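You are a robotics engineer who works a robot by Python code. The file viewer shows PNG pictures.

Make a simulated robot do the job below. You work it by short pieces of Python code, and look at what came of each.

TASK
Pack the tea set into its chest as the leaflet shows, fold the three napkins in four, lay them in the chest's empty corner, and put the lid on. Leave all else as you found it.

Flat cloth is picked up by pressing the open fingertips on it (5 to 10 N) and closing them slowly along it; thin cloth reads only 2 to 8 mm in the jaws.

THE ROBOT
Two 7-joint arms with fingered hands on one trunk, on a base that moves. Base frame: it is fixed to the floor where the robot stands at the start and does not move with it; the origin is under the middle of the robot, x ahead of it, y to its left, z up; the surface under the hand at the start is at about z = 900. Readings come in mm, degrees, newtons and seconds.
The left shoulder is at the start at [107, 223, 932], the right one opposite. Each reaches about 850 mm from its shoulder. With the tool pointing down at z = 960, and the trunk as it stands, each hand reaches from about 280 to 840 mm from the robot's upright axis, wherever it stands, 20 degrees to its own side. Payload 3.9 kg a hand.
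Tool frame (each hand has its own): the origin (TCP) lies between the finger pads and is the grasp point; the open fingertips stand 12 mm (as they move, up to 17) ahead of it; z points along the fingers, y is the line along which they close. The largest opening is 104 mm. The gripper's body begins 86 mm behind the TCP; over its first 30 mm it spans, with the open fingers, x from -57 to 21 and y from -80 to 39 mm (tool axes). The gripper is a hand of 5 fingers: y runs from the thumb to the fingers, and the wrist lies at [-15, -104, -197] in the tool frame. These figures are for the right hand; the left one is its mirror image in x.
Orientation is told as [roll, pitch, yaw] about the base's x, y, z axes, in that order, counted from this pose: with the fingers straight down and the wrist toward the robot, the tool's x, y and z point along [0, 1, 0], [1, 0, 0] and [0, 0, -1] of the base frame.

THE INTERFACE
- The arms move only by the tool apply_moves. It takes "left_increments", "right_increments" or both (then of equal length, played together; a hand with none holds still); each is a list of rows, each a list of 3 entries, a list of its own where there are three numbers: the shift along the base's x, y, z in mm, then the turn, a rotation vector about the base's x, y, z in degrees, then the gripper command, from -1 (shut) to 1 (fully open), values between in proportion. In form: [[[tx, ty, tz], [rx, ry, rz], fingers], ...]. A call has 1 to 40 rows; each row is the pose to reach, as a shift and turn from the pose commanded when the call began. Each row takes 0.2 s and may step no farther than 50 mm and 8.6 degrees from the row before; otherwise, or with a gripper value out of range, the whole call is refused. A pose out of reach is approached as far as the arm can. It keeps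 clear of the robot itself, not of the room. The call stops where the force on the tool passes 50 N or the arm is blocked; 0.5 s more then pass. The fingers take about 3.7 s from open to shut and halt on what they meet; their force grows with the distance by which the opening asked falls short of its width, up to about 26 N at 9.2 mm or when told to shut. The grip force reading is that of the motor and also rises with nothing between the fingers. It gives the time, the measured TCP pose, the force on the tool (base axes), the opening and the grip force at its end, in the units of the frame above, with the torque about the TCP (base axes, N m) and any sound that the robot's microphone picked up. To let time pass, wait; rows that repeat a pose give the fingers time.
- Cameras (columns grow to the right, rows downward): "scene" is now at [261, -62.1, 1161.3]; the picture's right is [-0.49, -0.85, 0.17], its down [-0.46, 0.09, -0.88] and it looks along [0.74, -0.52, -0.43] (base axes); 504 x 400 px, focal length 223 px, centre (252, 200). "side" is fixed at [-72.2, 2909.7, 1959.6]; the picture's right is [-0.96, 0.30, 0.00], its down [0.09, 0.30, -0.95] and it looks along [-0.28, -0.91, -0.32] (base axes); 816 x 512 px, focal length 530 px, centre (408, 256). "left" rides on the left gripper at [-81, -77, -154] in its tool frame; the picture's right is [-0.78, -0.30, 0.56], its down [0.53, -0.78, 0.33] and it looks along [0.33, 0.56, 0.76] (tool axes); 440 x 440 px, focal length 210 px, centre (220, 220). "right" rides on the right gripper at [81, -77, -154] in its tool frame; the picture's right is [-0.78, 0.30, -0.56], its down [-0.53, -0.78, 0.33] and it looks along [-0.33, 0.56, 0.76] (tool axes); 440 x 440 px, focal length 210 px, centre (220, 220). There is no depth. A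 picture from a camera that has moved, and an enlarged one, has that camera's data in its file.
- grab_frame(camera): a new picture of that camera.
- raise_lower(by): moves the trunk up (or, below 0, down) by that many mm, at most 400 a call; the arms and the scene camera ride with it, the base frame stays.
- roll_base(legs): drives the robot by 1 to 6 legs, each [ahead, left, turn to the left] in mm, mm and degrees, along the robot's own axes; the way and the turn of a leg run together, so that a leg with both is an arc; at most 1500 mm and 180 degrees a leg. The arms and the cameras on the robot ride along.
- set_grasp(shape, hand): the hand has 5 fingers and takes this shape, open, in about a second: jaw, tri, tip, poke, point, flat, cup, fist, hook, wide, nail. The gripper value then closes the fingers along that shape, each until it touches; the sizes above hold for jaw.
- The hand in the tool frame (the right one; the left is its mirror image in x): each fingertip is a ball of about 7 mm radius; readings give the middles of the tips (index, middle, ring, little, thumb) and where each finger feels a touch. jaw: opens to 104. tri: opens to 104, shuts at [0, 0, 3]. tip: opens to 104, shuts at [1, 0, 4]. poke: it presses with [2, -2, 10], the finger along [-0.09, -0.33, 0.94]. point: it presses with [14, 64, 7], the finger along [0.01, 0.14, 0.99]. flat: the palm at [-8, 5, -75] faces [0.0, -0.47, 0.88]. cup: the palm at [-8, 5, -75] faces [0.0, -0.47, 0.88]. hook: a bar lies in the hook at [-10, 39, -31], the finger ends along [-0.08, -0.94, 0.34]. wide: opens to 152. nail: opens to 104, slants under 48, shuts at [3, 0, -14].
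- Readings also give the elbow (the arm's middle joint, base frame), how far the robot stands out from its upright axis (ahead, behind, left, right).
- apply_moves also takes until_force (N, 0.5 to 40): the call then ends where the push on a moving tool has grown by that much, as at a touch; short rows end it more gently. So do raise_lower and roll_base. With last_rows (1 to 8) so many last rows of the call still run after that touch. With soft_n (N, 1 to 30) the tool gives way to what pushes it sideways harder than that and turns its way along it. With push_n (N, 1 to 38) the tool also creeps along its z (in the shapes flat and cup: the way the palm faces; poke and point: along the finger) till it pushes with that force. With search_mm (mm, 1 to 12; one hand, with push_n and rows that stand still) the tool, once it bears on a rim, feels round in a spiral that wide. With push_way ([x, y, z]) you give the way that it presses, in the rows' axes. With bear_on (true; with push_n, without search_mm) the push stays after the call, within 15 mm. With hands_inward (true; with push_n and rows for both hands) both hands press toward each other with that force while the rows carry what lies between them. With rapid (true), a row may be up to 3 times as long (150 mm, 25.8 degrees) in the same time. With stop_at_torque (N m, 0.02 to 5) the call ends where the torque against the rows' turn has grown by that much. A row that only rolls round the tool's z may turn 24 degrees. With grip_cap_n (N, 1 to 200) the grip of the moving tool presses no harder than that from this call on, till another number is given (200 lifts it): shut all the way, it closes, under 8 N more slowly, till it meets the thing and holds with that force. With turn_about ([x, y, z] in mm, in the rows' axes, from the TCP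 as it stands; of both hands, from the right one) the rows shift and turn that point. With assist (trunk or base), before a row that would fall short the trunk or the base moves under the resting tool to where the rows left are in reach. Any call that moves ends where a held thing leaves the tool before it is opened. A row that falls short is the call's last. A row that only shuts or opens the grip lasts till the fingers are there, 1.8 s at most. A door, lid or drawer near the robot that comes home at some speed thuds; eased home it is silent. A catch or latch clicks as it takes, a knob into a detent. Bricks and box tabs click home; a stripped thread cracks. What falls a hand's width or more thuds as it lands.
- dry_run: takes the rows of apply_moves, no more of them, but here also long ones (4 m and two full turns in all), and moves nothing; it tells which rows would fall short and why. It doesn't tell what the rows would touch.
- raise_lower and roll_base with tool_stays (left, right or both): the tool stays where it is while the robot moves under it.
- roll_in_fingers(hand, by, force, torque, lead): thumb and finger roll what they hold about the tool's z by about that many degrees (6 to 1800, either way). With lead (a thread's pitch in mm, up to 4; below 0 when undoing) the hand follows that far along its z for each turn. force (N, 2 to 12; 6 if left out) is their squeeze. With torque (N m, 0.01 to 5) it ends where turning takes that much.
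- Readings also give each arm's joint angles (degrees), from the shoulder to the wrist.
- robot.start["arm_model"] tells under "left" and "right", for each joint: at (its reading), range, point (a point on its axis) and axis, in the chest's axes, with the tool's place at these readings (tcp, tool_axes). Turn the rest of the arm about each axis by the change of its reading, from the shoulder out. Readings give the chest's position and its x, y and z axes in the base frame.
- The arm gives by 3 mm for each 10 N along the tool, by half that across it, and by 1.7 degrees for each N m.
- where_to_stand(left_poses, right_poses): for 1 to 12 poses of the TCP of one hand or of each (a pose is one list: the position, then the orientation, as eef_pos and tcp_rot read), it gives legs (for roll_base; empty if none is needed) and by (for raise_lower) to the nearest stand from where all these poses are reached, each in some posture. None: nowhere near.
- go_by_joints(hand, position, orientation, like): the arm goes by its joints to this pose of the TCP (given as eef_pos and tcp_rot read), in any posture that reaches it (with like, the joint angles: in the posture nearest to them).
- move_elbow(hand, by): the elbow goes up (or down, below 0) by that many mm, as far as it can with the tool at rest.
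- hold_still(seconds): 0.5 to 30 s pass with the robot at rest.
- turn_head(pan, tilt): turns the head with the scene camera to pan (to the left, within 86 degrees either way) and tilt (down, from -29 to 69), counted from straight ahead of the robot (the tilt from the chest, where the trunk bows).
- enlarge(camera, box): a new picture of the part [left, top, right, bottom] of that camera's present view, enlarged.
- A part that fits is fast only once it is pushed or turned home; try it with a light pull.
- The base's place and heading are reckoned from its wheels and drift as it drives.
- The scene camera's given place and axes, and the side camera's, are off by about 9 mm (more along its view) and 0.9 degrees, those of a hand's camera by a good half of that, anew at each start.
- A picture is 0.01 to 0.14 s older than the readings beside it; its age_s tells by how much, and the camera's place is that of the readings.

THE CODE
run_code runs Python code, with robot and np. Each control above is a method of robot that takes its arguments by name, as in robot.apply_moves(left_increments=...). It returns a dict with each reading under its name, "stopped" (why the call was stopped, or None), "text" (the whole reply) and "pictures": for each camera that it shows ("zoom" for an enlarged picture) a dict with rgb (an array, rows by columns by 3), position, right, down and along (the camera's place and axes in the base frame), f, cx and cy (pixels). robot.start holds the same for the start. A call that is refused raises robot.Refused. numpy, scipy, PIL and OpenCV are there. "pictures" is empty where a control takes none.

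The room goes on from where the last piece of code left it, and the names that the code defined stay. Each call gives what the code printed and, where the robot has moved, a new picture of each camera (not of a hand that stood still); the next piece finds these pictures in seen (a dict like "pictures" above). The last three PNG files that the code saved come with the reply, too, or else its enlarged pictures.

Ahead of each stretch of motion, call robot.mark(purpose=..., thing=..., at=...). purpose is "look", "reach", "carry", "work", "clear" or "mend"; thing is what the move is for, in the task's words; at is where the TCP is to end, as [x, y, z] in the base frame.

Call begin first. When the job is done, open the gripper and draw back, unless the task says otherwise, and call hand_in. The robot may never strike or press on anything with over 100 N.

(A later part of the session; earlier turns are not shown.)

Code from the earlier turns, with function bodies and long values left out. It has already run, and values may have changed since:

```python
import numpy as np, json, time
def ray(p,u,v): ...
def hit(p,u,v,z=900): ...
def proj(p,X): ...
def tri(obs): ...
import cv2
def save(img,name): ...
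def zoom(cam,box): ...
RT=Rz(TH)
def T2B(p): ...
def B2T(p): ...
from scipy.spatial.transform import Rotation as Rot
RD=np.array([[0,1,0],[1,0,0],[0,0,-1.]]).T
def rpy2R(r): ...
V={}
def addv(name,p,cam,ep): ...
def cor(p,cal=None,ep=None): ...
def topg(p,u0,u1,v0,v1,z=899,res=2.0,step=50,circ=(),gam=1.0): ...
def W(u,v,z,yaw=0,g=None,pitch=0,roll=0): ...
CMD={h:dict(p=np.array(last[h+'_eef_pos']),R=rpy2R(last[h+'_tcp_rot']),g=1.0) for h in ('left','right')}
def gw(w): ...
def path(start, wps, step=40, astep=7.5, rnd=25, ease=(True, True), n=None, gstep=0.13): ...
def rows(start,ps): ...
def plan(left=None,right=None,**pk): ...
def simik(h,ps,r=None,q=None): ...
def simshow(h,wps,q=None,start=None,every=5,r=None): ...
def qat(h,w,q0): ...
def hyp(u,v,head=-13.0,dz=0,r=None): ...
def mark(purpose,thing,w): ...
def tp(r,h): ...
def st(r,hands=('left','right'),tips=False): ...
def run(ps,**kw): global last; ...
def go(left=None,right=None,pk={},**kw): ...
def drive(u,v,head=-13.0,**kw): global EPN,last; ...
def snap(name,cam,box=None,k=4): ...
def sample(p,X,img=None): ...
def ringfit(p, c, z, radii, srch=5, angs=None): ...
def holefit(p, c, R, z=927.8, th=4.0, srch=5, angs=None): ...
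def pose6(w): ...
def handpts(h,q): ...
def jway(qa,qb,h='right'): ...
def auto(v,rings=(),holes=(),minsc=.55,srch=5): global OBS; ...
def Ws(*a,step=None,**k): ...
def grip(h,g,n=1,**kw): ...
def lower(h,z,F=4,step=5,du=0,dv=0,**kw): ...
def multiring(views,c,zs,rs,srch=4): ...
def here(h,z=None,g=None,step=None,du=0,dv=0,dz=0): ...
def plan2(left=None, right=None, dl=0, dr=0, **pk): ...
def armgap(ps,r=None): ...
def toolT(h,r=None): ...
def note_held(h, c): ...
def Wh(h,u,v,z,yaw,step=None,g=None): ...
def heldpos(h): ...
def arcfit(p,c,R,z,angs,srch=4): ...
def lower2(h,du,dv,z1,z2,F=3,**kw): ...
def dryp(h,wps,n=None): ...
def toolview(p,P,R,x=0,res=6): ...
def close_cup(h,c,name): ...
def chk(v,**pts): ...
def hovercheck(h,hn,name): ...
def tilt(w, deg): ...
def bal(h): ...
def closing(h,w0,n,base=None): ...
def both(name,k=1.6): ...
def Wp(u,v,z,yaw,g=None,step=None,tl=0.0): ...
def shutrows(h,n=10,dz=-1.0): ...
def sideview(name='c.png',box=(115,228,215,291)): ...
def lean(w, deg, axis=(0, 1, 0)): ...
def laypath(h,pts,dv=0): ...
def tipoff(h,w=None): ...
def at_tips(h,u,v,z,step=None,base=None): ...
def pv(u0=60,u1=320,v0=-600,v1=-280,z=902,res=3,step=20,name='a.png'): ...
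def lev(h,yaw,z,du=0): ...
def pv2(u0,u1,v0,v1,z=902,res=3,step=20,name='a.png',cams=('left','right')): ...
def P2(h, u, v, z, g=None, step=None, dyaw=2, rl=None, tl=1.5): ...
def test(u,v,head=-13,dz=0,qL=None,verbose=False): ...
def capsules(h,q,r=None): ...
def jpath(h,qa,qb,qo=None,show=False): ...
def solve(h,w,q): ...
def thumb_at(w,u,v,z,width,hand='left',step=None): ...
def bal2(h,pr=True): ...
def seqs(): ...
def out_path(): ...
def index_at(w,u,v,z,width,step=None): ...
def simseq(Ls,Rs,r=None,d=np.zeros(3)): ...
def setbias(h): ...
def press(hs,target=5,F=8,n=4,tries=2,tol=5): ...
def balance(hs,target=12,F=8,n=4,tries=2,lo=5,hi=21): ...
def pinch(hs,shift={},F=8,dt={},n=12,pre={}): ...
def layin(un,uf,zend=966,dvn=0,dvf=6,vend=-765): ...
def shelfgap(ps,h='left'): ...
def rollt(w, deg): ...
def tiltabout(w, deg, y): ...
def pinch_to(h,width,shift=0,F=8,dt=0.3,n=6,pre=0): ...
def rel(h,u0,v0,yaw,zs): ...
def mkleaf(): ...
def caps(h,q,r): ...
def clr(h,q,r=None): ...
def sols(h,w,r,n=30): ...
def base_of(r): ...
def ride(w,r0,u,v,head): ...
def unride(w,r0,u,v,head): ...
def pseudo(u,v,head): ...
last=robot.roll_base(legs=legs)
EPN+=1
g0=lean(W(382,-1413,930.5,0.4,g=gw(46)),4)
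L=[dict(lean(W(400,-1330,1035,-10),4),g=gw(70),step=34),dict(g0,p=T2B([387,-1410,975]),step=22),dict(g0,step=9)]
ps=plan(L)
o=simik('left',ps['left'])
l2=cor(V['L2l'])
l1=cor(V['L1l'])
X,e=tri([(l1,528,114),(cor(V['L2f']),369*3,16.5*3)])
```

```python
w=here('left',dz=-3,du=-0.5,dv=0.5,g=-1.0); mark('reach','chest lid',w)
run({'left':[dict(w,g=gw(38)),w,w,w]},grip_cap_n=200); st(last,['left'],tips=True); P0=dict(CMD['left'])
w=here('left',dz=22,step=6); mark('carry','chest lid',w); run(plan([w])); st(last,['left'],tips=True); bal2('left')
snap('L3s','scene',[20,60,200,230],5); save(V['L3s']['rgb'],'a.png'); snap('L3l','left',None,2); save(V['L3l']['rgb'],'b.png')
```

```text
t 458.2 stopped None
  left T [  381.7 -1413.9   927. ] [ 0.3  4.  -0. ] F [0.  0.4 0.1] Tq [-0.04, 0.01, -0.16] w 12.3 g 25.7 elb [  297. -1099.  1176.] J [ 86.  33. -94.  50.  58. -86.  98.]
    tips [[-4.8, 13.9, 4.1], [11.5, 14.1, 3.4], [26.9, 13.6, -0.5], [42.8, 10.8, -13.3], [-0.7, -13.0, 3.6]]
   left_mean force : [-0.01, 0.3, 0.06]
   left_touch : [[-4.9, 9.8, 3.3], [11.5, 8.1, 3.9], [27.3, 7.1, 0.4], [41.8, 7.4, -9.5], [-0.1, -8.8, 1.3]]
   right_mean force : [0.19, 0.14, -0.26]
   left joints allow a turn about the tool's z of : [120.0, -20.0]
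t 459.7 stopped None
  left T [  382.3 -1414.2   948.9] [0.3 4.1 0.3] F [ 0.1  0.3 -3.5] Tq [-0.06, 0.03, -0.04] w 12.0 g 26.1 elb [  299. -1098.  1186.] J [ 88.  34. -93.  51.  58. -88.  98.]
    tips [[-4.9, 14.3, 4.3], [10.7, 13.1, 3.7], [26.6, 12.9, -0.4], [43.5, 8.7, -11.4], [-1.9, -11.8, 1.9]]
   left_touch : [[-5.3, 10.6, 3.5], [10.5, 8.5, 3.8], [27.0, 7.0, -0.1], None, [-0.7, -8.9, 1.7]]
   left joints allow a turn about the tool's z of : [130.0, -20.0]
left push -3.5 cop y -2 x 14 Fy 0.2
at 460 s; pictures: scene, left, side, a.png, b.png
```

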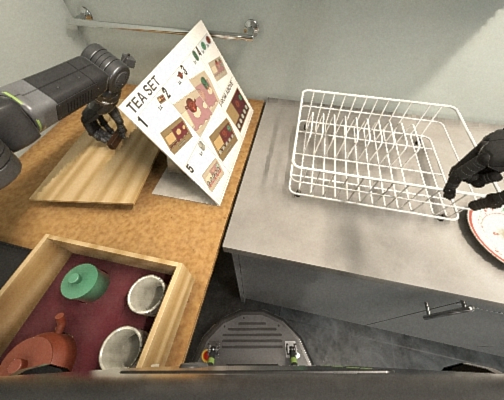

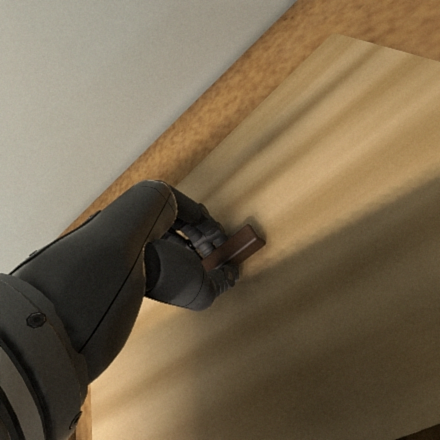

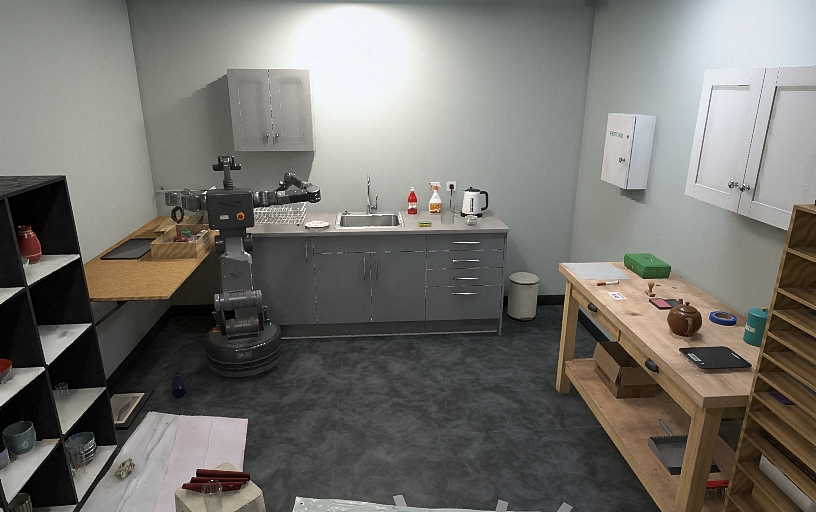

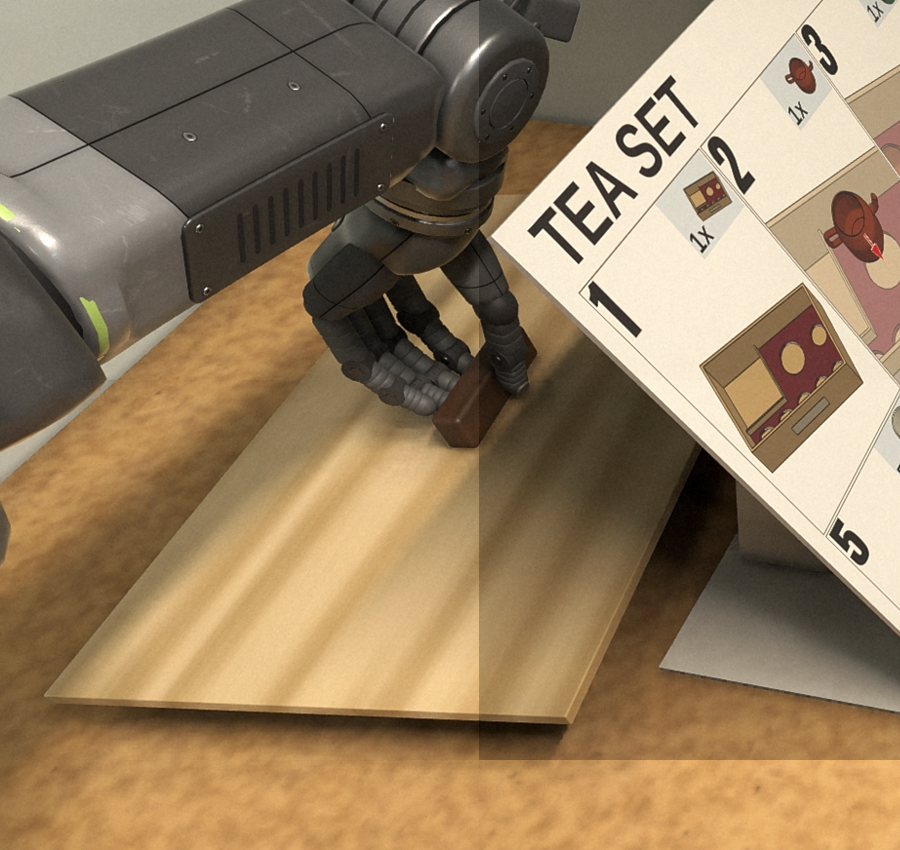

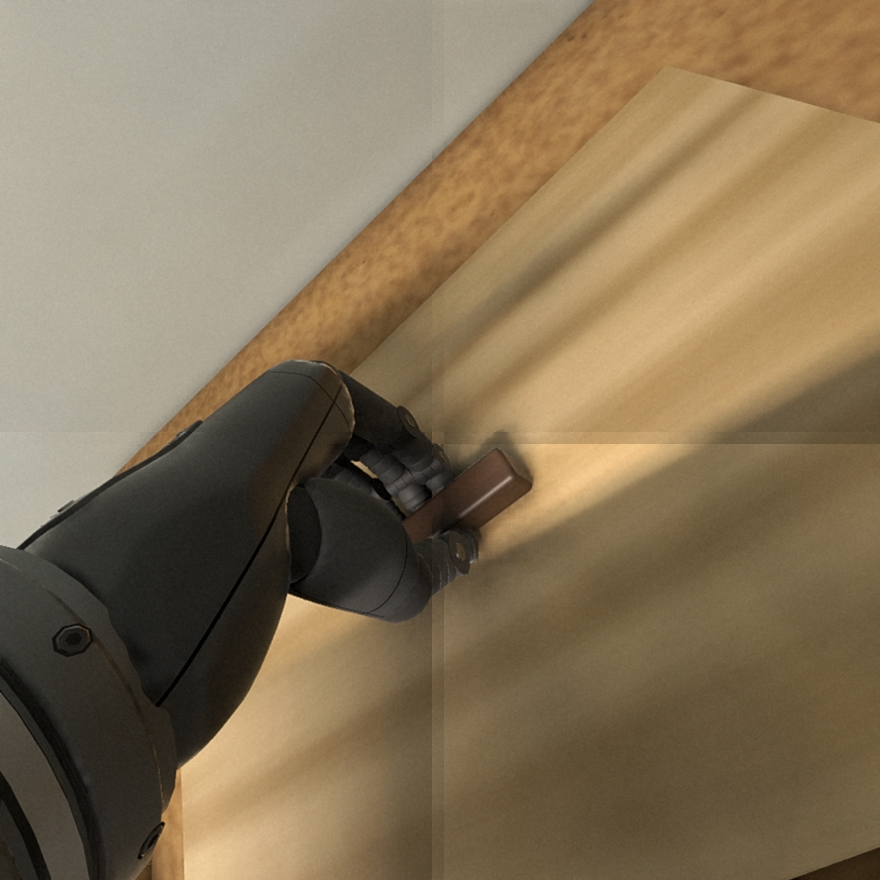

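```python
from scipy.optimize import least_squares
LA,LB=138.0,228.5
LP=dict(FL=(LA,LB,0),NL=(-LA,LB,0),FR=(LA,-LB,0),NR=(-LA,-LB,0),hLF=(8.5,44.5,22),hLN=(-8.5,44.5,22),hRF=(8.5,-44.5,22),hRN=(-8.5,-44.5,22),bLN=(-8.5,44.5,0),bRN=(-8.5,-44.5,0))
def lidX(x,k):
    Rl=Rot.from_rotvec(np.radians(x[3:6])).as_matrix(); return x[:3]+Rl@np.array(LP[k] if isinstance(k,str) else k,float)
def fitlid(pts,edges,x0,pr=True):
    def res(x):
        o=[]
        for p,k,px,wt in pts: o+=list((proj(p,T2B(lidX(x,k)))-px)/p['f']*400*wt)
        for p,k1,k2,px in edges:
            o_,d=ray(p,*px); A_,B_=T2B(lidX(x,k1)),T2B(lidX(x,k2)); n=np.cross(A_-o_,B_-o_); n/=np.linalg.norm(n); o.append(400*n@d/np.linalg.norm(d))
        return np.array(o)
    s=least_squares(res,x0)
    if pr: print('lid',s.x.round(2),'res',s.fun.round(1))
    return s.x
s3,l3=cor(V['L3s']),cor(V['L3l'])
x=fitlid([(s3,'FL',(44,696),1),(s3,'NL',(568,716),1),(s3,'hLF',(433,423),.5),(s3,'bLN',(476,447),.5),(l3,'FR',(666,66),1),(l3,'hRF',(499,446),.7),(l3,'hRN',(515,478),.5)],
         [(l3,'FL','FR',(350,372)),(l3,'FR','NR',(880,123)),(l3,'NL','NR',(875,849))],np.array([382,-1408,934,0,0,0.]))
for k in ('FL','NL','FR','NR'): print(k,lidX(x,k).round(1))
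def drawlid(p,x,col=(0,255,255)):
    im=p['rgb'].copy()
    for a,b in (('FL','FR'),('FR','NR'),('NR','NL'),('NL','FL')):
        P_=[proj(p,T2B(lidX(x,np.array(LP[a])*(1-t)+np.array(LP[b])*t))) for t in np.linspace(0,1,40)]
        for q in P_: 
            if np.abs(q).max()<5000: cv2.circle(im,(int(q[0]),int(q[1])),2,col,-1)
    return im
save(drawlid(s3,x),'a.png'); save(drawlid(l3,x),'b.png')
```

```text
lid [  380.3 -1408.8   935.9     1.2     2.9     7.9] res [-1.3  0.2  0.7  0.2 -0.3 -0.4  0.8  0.7  0.2 -0.4 -1.4 -0.3  1.2 -0.8 -1.2 -0.5 -0.2]
FL [  485.7 -1163.5   935. ]
NL [  212.6 -1201.4   948.3]
FR [  547.9 -1616.1   923.5]
NR [  274.9 -1654.    936.9]
at 460 s; pictures: a.png, b.png
```

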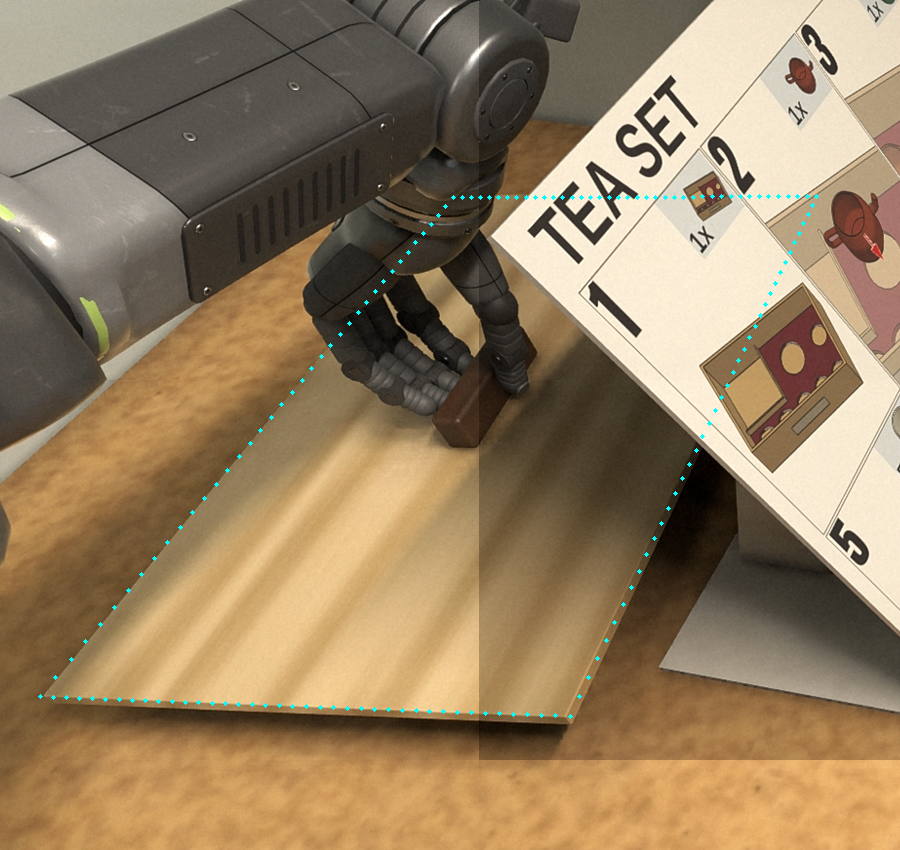

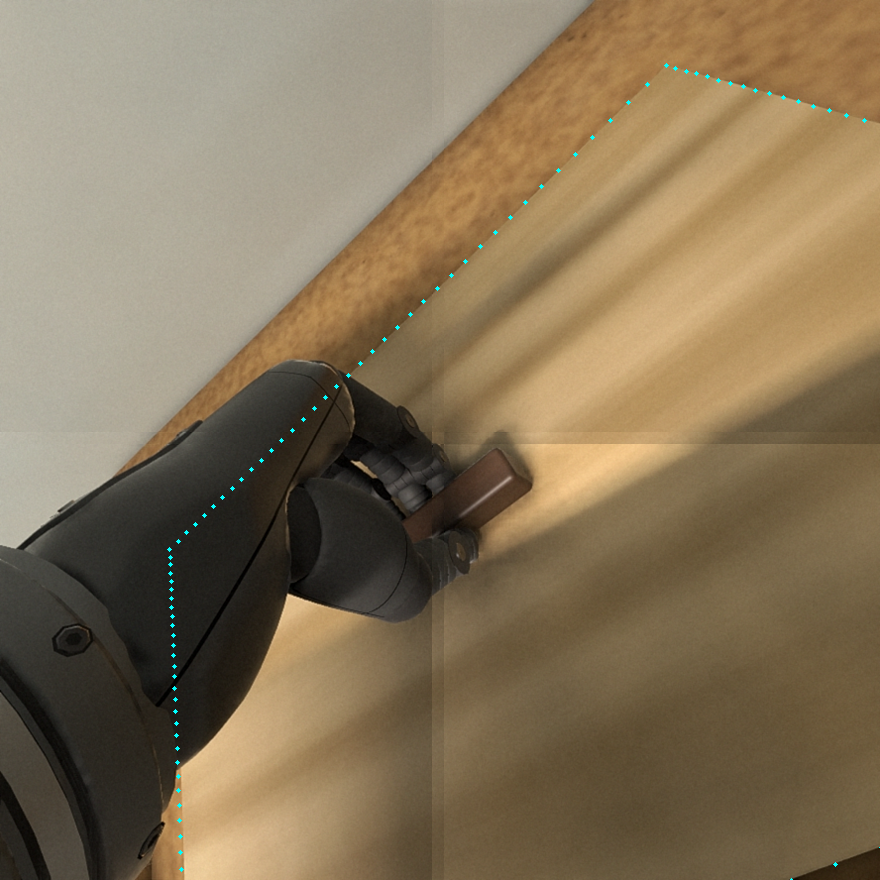

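```python
def lidT(x): return T2B(x[:3]),RT@Rot.from_rotvec(np.radians(x[3:6])).as_matrix()
def setrel(x):
    global LREL
    p,R=lidT(x); hp=np.array(last['left_eef_pos']); hR=rpy2R(last['left_tcp_rot']); LREL=(hR.T@(p-hp),hR.T@R); print('lid in hand',LREL[0].round(1),Rot.from_matrix(RD@LREL[1]).as_rotvec(degrees=True).round(2))
def forlid(u,v,z,yaw=0,step=None,ru=0,rv=0):
    p,R=lidT(np.array([u,v,z,ru,rv,yaw],float)); hR=R@LREL[1].T; w=dict(p=p-hR@LREL[0],R=hR,g=-1.0)
    if step: w['step']=step
    return w
def lidnow():
    hp=np.array(last['left_eef_pos']); hR=rpy2R(last['left_tcp_rot'])
    return np.r_[B2T(hp+hR@LREL[0]),Rot.from_matrix(RT.T@hR@LREL[1]).as_rotvec(degrees=True)]
setrel(x)
L=[forlid(398,-1395,1000,2.5,step=18),forlid(402,-1345,1046,0.5,step=22),forlid(400,-1270,1050,0.5,step=26)]
ps=plan(L); o=simik('left',ps['left']); print(len(o),round(max(x_[1] for x_ in o),1),[round(clr('left',x_[0])) for x_ in o],o[-1][0].round())
S2=(-170,-500,-91); r2=hyp(*S2); w0=ride(L[-1],last,*S2); print(B2T(w0['p']).round())
seq=path(w0,[forlid(165,-846,1046,0.5),forlid(165,-846,1010,0.5)]); o2=simik('left',seq,r2,q=o[-1][0]); print([ (round(a[1]),a[0].round().astype(int).tolist()) for a in o2[::2]],o2[-1][0].round(),o2[-1][2].round())
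```

```text
lid in hand [ 5.4 -1.1 13.1] [ 0.7 -1.2  7.6]
11 0.4 [60, 63, 67, 73, 81, 89, 97, 102, 103, 103, 104] [ 101.   63.  -92.   97.   59. -103.   99.]
[ 370. -890. 1063.]
[(0, [101, 63, -92, 100, 60, -105, 101]), (0, [100, 59, -91, 109, 63, -111, 113]), (0, [109, 52, -101, 116, 73, -112, 129]), (0, [108, 46, -104, 120, 77, -111, 140])] [ 107.   46. -104.  120.   75. -110.  141.] [ 320. -657. 1261.]
at 460 s; pictures: none, as the robot has not moved
```

```python
for S2 in [(-250,-450,-91),(-290,-470,-91),(-250,-400,-91),(-250,-500,-76),(-270,-540,-68),(-300,-520,-80),(-330,-500,-91)]:
    r2=hyp(*S2); w0=ride(L[-1],last,*S2)
    seq=path(w0,[forlid(165,-846,1046,0.5),forlid(165,-846,1010,0.5)]); o2=simik('left',seq,r2,q=o[-1][0])
    print(S2,B2T(w0['p']).round(),'err',round(max(a[1] for a in o2),1),'J6min',round(min(a[0][5] for a in o2)),o2[-1][0].round(),o2[-1][2].round())
```

```text
(-250, -450, -91) [ 290. -840. 1063.] err 0.4 J6min -112 [  96.   52.  -92.  106.   62. -110.  120.] [ 259. -586. 1218.]
(-290, -470, -91) [ 250. -860. 1063.] err 0.4 J6min -109 [  96.   59.  -93.  108.   60. -107.  115.] [ 237. -569. 1217.]
(-250, -400, -91) [ 290. -790. 1063.] err 0.3 J6min -109 [  96.   45.  -93.   94.   61. -107.  116.] [ 237. -569. 1219.]
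(-250, -500, -76) [ 372. -737. 1063.] err 0.5 J6min -110 [  96.   37.  -92.  104.   62. -108.  118.] [ 245. -575. 1221.]
(-270, -540, -68) [ 379. -688. 1063.] err 0.5 J6min -107 [  96.   34.  -92.  104.   61. -105.  114.] [ 224. -562. 1223.]
(-300, -520, -80) [ 304. -800. 1063.] err 0.5 J6min -108 [  96.   51.  -93.  108.   60. -105.  113.] [ 223. -561. 1220.]
(-330, -500, -91) [ 210. -890. 1063.] err 0.4 J6min -107 [  97.   67.  -93.  111.   59. -105.  110.] [ 212. -555. 1215.]
at 460 s; pictures: none, as the robot has not moved
```

```python
mark('carry','chest lid',L[-1]); run(ps); st(last,['left'],tips=True); print(lidnow().round(1))
snap('L4s','scene',[0,40,220,260],4); snap('L4l','left',None,2)
save(drawlid(cor(V['L4s']),lidnow()),'a.png'); save(drawlid(cor(V['L4l']),lidnow()),'b.png')
```

```text
t 462.6 stopped None
  left T [  401.4 -1276.1  1062.7] [-0.7  1.2 -7. ] F [ 0.4  0.4 -3.5] Tq [-0.06, 0.07, -0.04] w 11.7 g 26.2 elb [ 389. -957. 1232.] J [ 101.   63.  -92.   95.   59. -102.   98.]
    tips [[-4.8, 14.5, 4.1], [10.7, 13.1, 3.7], [26.6, 12.9, -0.4], [43.0, 9.8, -11.9], [0.0, -14.0, 2.2]]
   left_touch : [[-5.2, 9.4, 4.9], [11.2, 9.0, 3.9], [26.7, 6.8, -0.1], [41.9, 6.2, -8.0], [0.0, -9.1, 1.6]]
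   left joints allow a turn about the tool's z of : [180.0, -90.0]
[  400.7 -1270.7  1049.5     0.1     0.      0.6]
at 463 s; pictures: scene, left, side, a.png, b.png
```

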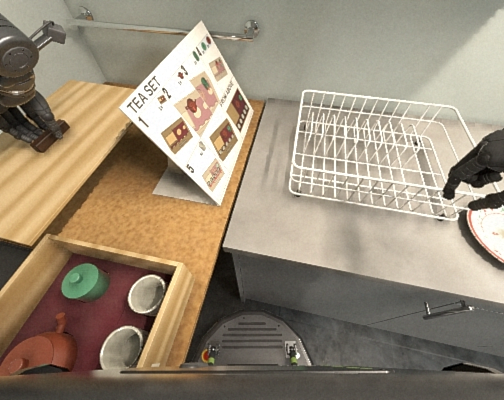

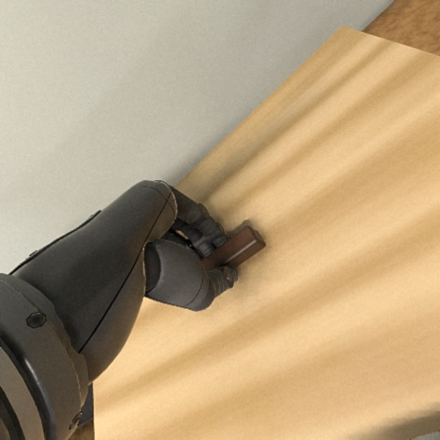

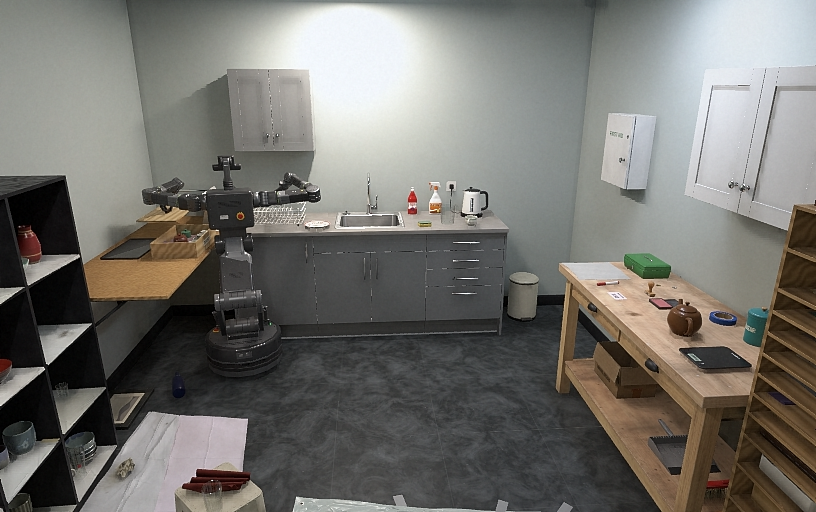

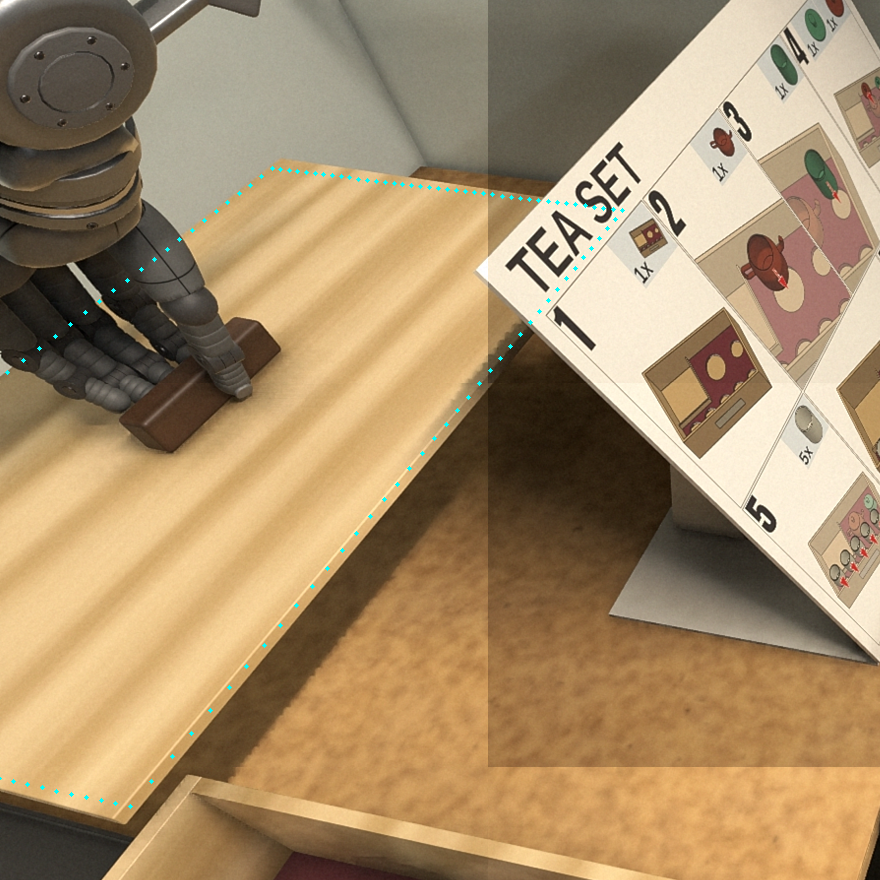

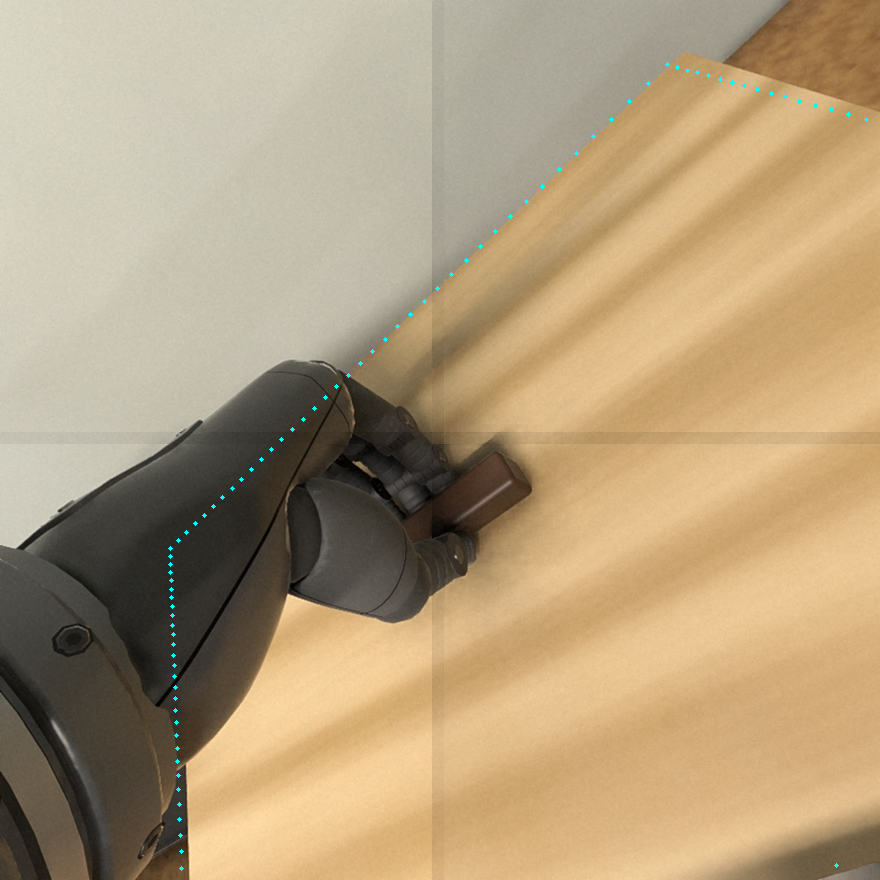

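```python
s4,l4=cor(V['L4s']),cor(V['L4l'])
x=fitlid([(s4,'FR',(275,159),1),(s4,'NL',(114,818),1),(s4,'hLF',(119,420),.5),(s4,'bLN',(171,453),.5),(l4,'FR',(682,52),1),(l4,'hRF',(498,449),.7),(l4,'hRN',(514,480),.5)],
         [(l4,'FL','FR',(360,364)),(l4,'FR','NR',(880,110)),(l4,'NL','NR',(820,879)),(l4,'FL','NL',(187,768)),(l4,'FL','NL',(190,879)),(s4,'NL','NR',(410,462)),(s4,'FR','NR',(540,196))],lidnow())
for k in ('FL','NL','FR','NR'): print(k,lidX(x,k).round(1))
setrel(x)
```

```text
lid [  401.5 -1270.1  1049.2    -1.2     0.1    -1.2] res [ 1.8  0.8  0.6  0.6 -0.9  0.1  1.   0.7 -0.2 -0.2 -1.5 -1.   0.6 -0.3  0.   0.3 -0.2 -0.4 -0.3 -0.9 -0.2]
FL [  544.3 -1044.6  1043.9]
NL [  268.4 -1038.8  1044.5]
FR [  534.6 -1501.4  1053.8]
NR [  258.7 -1495.6  1054.5]
lid in hand [ 6.1 -0.4 13.4] [-0.6 -1.2  5.8]
at 463 s; pictures: none, as the robot has not moved
```

```python
S2=(-290,-470,-91); mark('carry','chest lid',ride(CMD['left'],last,*S2)); drive(*S2); st(last,['left'],tips=True); print(lidnow().round(1))
snap('L5s','scene',[0,60,260,330],4); snap('L5l','left',None,2)
save(drawlid(cor(V['L5s']),lidnow()),'a.png'); save(drawlid(cor(V['L5l']),lidnow()),'b.png')
z=zoom('side',(135,205,235,268)); save(cv2.resize(z['rgb'],None,fx=1.5,fy=1.5),'c.png')
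```

```text
base [-283.6 -460.7    0. ] -91.7 None
t 465.9 stopped None
  left T [ 249.2 -860.2 1063.4] [-0.8  1.2 -7.9] F [ 0.   0.4 -3.4] Tq [-0.06, 0.04, -0.03] w 11.6 g 25.4 elb [ 242. -541. 1232.] J [ 101.   63.  -92.   95.   59. -102.   98.]
    tips [[-4.8, 14.5, 4.1], [10.6, 13.4, 3.4], [27.6, 13.4, 0.1], [42.5, 9.6, -11.9], [1.1, -13.1, 1.6]]
   left_touch : [[-4.9, 10.5, 4.1], [11.0, 8.6, 4.4], [28.1, 8.1, 0.8], None, [0.6, -9.2, 2.2]]
[ 249.3 -854.2 1049.9   -1.3    0.2   -2.1]
at 466 s; pictures: scene, right, left, side, a.png, b.png, c.png
```

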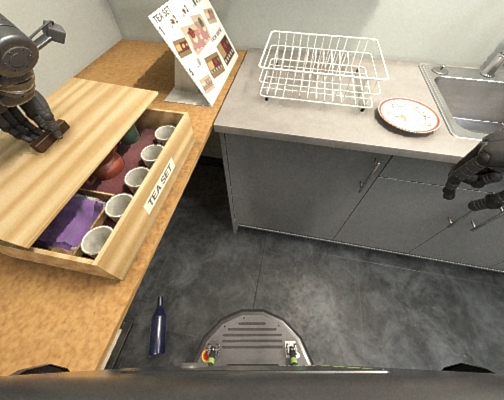

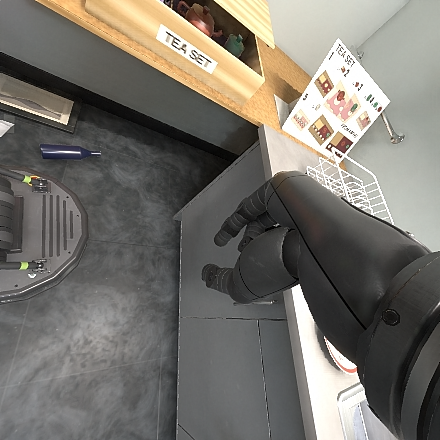

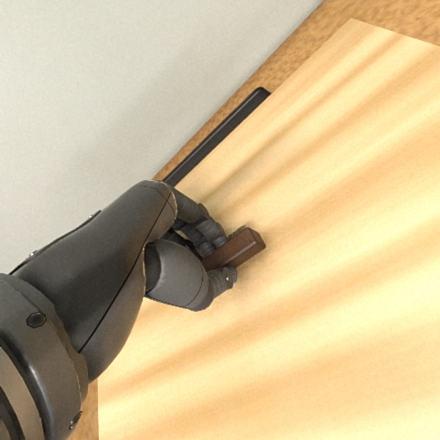

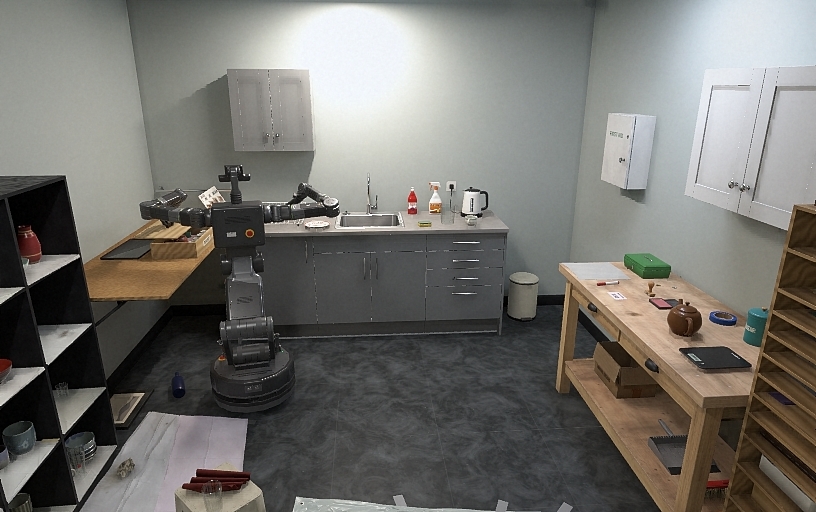

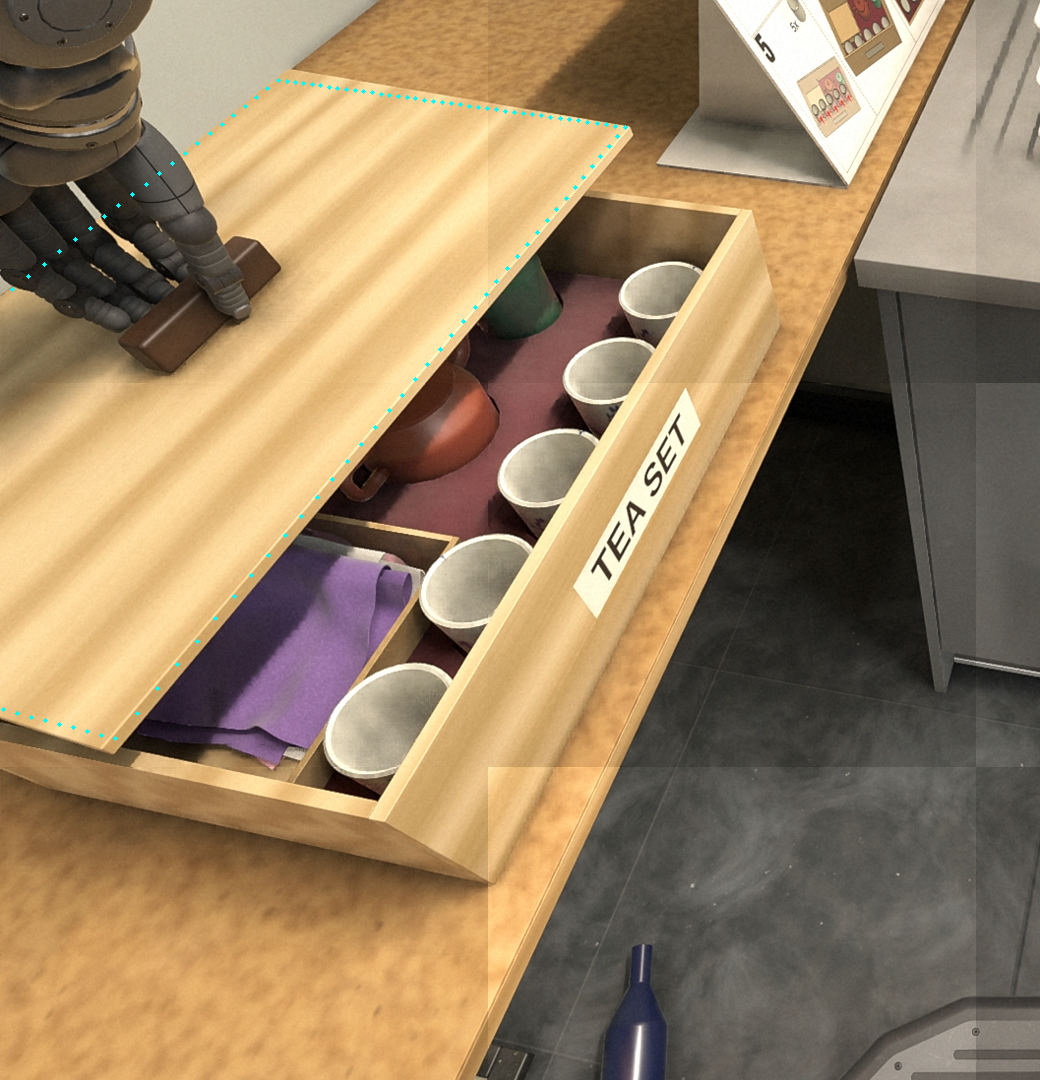

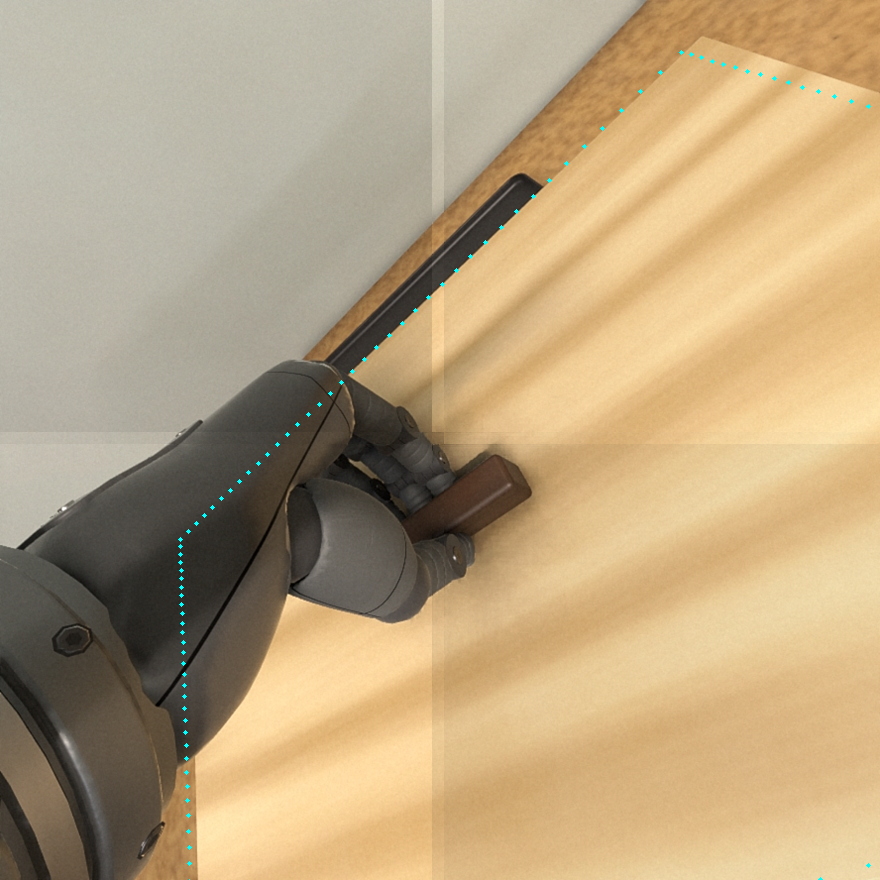

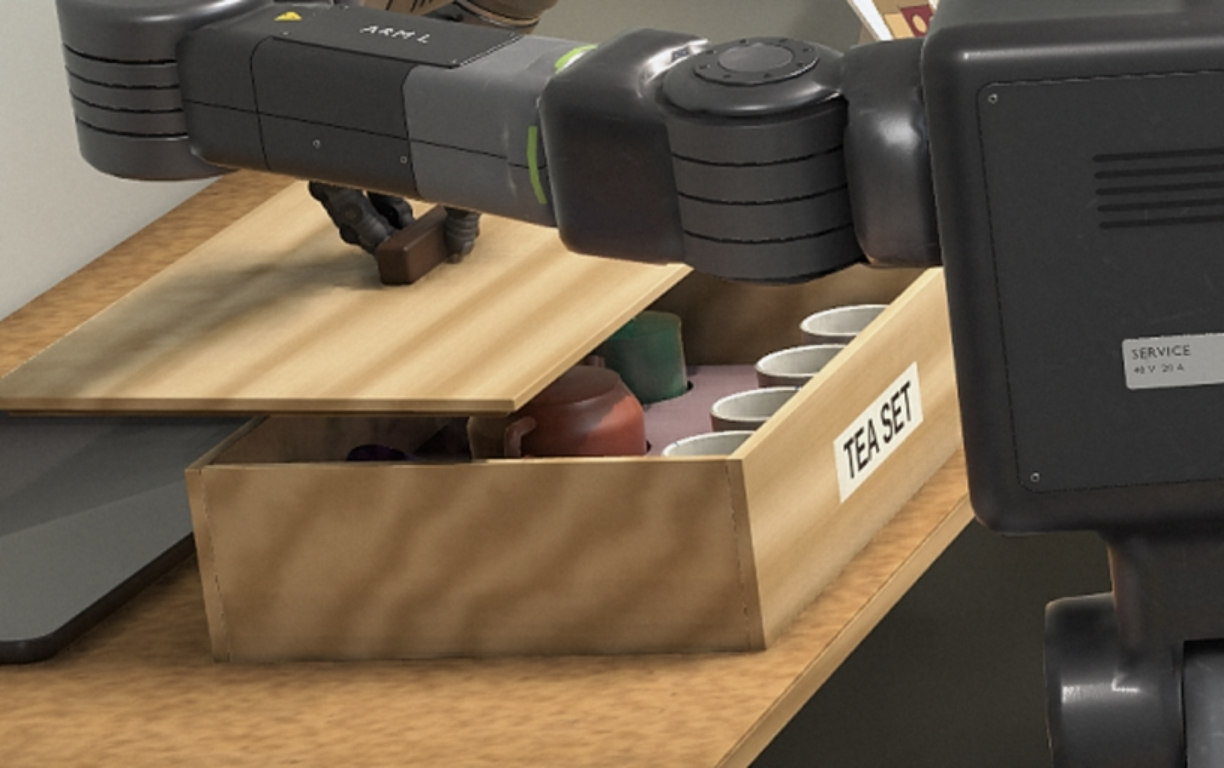

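```python
s5,l5=cor(V['L5s']),cor(V['L5l'])
x=fitlid([(s5,'FR',(283,68),1),(s5,'NL',(105,744),1),(s5,'NR',(631,127),1),(s5,'hLF',(118,343),.5),(s5,'bLN',(171,374),.5),(l5,'FR',(702,37),1),(l5,'hRF',(497,454),.7),(l5,'hRN',(513,484),.5)],
         [(l5,'FL','FR',(352,368)),(l5,'FR','NR',(880,93)),(l5,'FL','NL',(195,757)),(l5,'FL','NL',(197,879)),(s5,'FL','NL',(0,714))],lidnow())
for k in ('FL','NL','FR','NR'): print(k,lidX(x,k).round(1))
setrel(x)
for n,a,z in [('NL',(384,820),1002.5),('NR',(752,210),1002.5),('NLb',(494,882),900),('NRb',(780,330),900),('left edge',(130,768),1002.5),('right edge',(592,191),1002.5)]: print(n,B2T(hit(s5,*a,z)).round(1))
def crop(p,cx,cy,r=40,k=5): 
    im=cv2.resize(cv2.copyMakeBorder(p['rgb'],r,r,r,r,cv2.BORDER_CONSTANT)[cy:cy+2*r,cx:cx+2*r],None,fx=k,fy=k,interpolation=cv2.INTER_CUBIC); cv2.drawMarker(im,(r*k,r*k),(255,0,0),cv2.MARKER_CROSS,14,1); return im
save(np.vstack([np.hstack([crop(s5,384,820),crop(s5,752,210),crop(s5,494,882)]),np.hstack([crop(s5,105,744),crop(s5,631,127),crop(s5,283,68)])]),'a.png')
snap('L5r','right',[40,0,300,130],5); save(V['L5r']['rgb'],'b.png')
```

```text
lid [ 248.5 -854.4 1050.1   -2.4   -0.3   -4. ] res [ 2.   1.2 -0.   2.2  0.3  0.5 -0.6 -0.5  1.   0.5 -1.3 -1.2  0.1 -1.9  1.4  0.2 -1.7  0.4 -1.4 -0.5 -0.7]
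FL [ 402.  -636.2 1041.7]
NL [ 126.7 -617.1 1039.8]
FR [  370.4 -1091.7  1060.4]
NR [   95.1 -1072.6  1058.5]
lid in hand [ 5.8 -1.2 13.2] [-1.6 -1.7  3.9]
NL [  23.4 -619.9 1002.5]
NR [   24.2 -1077.1  1002.5]
NLb [  23.8 -620.4  900. ]
NRb [   21.8 -1066.9   900. ]
left edge [ 150.8 -618.9 1002.5]
right edge [  148.9 -1076.1  1002.5]
at 466 s; pictures: a.png, b.png
```

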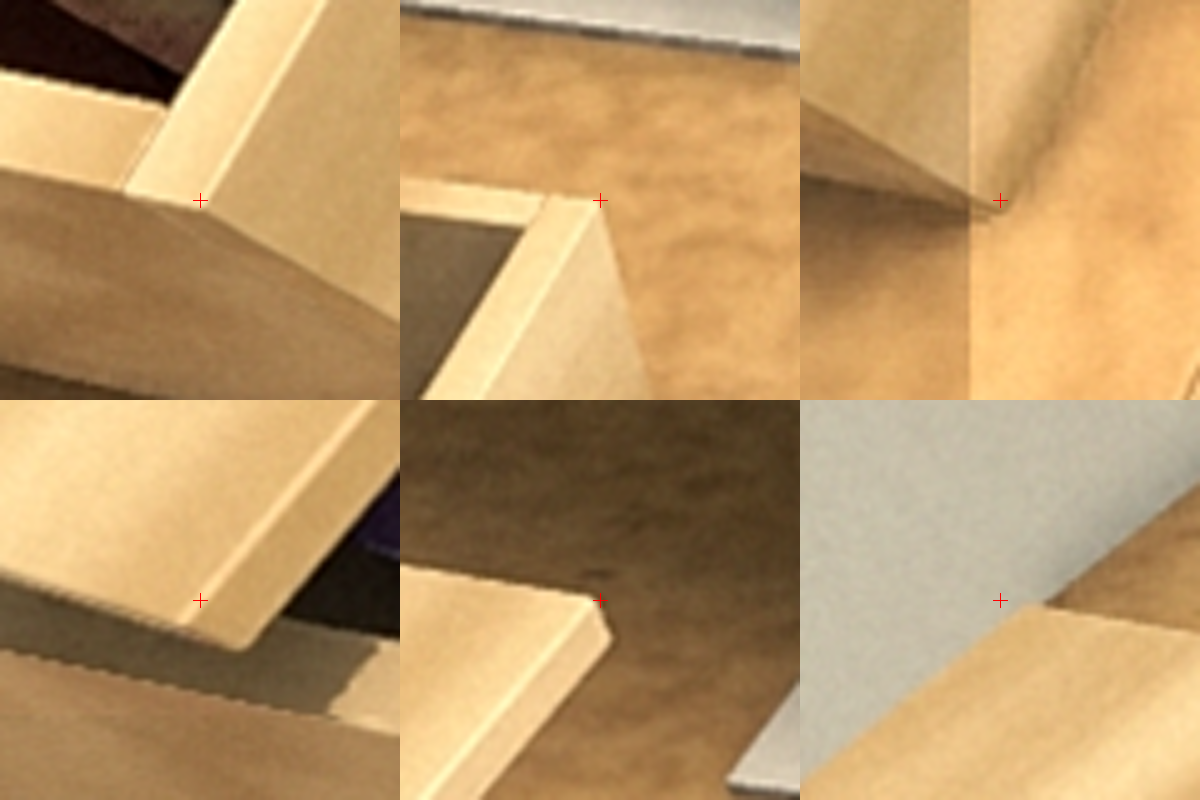

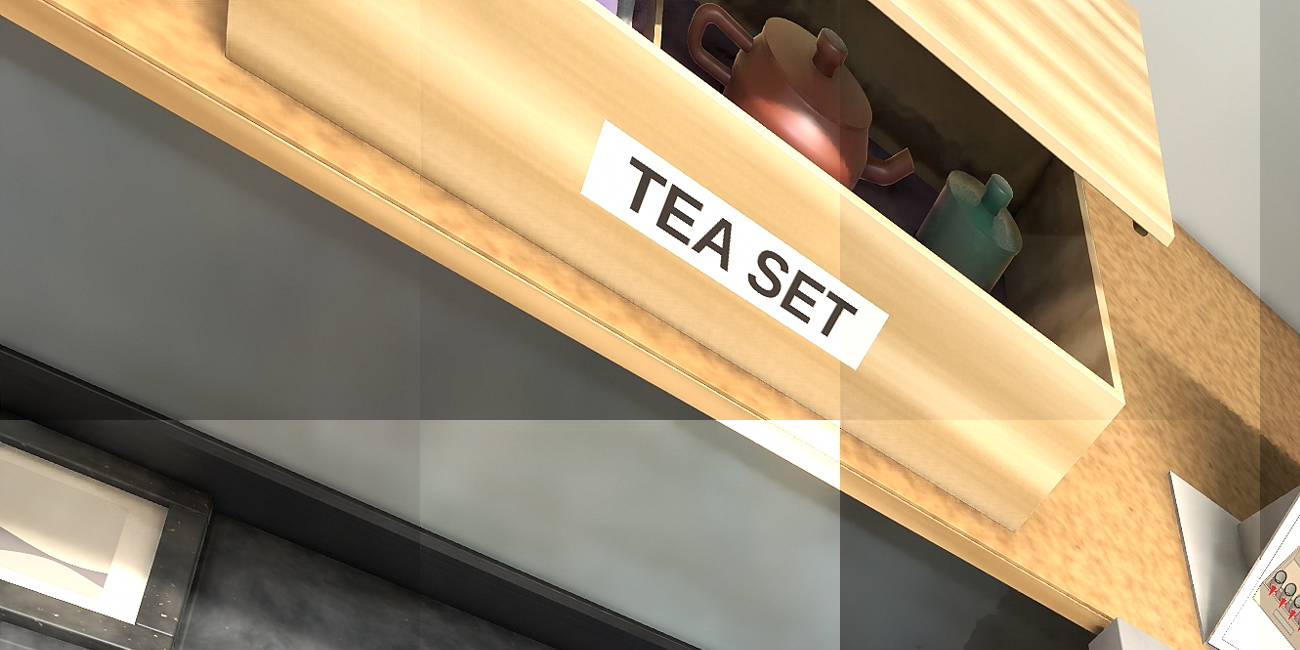

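```python
zr=addv('L5z',zoom('right',[250,15,290,55]),'right',EPN); save(cv2.resize(zr['rgb'],None,fx=2,fy=2,interpolation=cv2.INTER_CUBIC),'a.png')
z=zoom('side',(130,228,200,252)); save(cv2.resize(z['rgb'],None,fx=2,fy=2,interpolation=cv2.INTER_CUBIC),'b.png')
r5=cor(V['L5r'])
x=fitlid([(s5,'FR',(288,68.5),1),(s5,'NL',(102,749),1),(s5,'NR',(629,126.5),1),(s5,'hLF',(118,343),.5),(s5,'bLN',(171,374),.5),(l5,'FR',(702,37),1),(l5,'hRF',(497,454),.7),(l5,'hRN',(513,484),.5),(r5,'NR',(1173,234),.7)],
         [(l5,'FL','FR',(352,368)),(l5,'FR','NR',(880,93)),(l5,'FL','NL',(195,757)),(l5,'FL','NL',(197,879)),(s5,'FL','NL',(0,714))],lidnow())
X,e=tri([(s5,752,210),(r5,1125,403)]); print('chest NR',B2T(X).round(1),e)
X,e=tri([(s5,629,126.5),(r5,1173,234)]); print('lid NR',B2T(X).round(1),e)
X,e=tri([(s5,494,885),(r5,226,58)]); print('chest NLb',B2T(X).round(1),e)
print(last['time'])
```

```text
lid [ 249.  -853.9 1049.9   -2.5   -0.1   -4.2] res [ 0.   1.1 -0.2  0.8  0.9  0.6 -0.9 -0.3  0.7  0.8 -0.7 -1.  -0.7 -1.7  0.7  0.4  1.1  2.1 -2.1  0.4 -0.8 -0.3 -1.3]
chest NR [   21.1 -1070.9  1005.8] [0.9777335054457796, 0.9777335054459868]
lid NR [   92.3 -1065.8  1062.5] [1.1544714250989114, 1.1544714250985062]
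chest NLb [  22.1 -618.   900.8] [0.9044959778986095, 0.9044959778986296]
465.9
at 466 s; pictures: a.png, b.png
```

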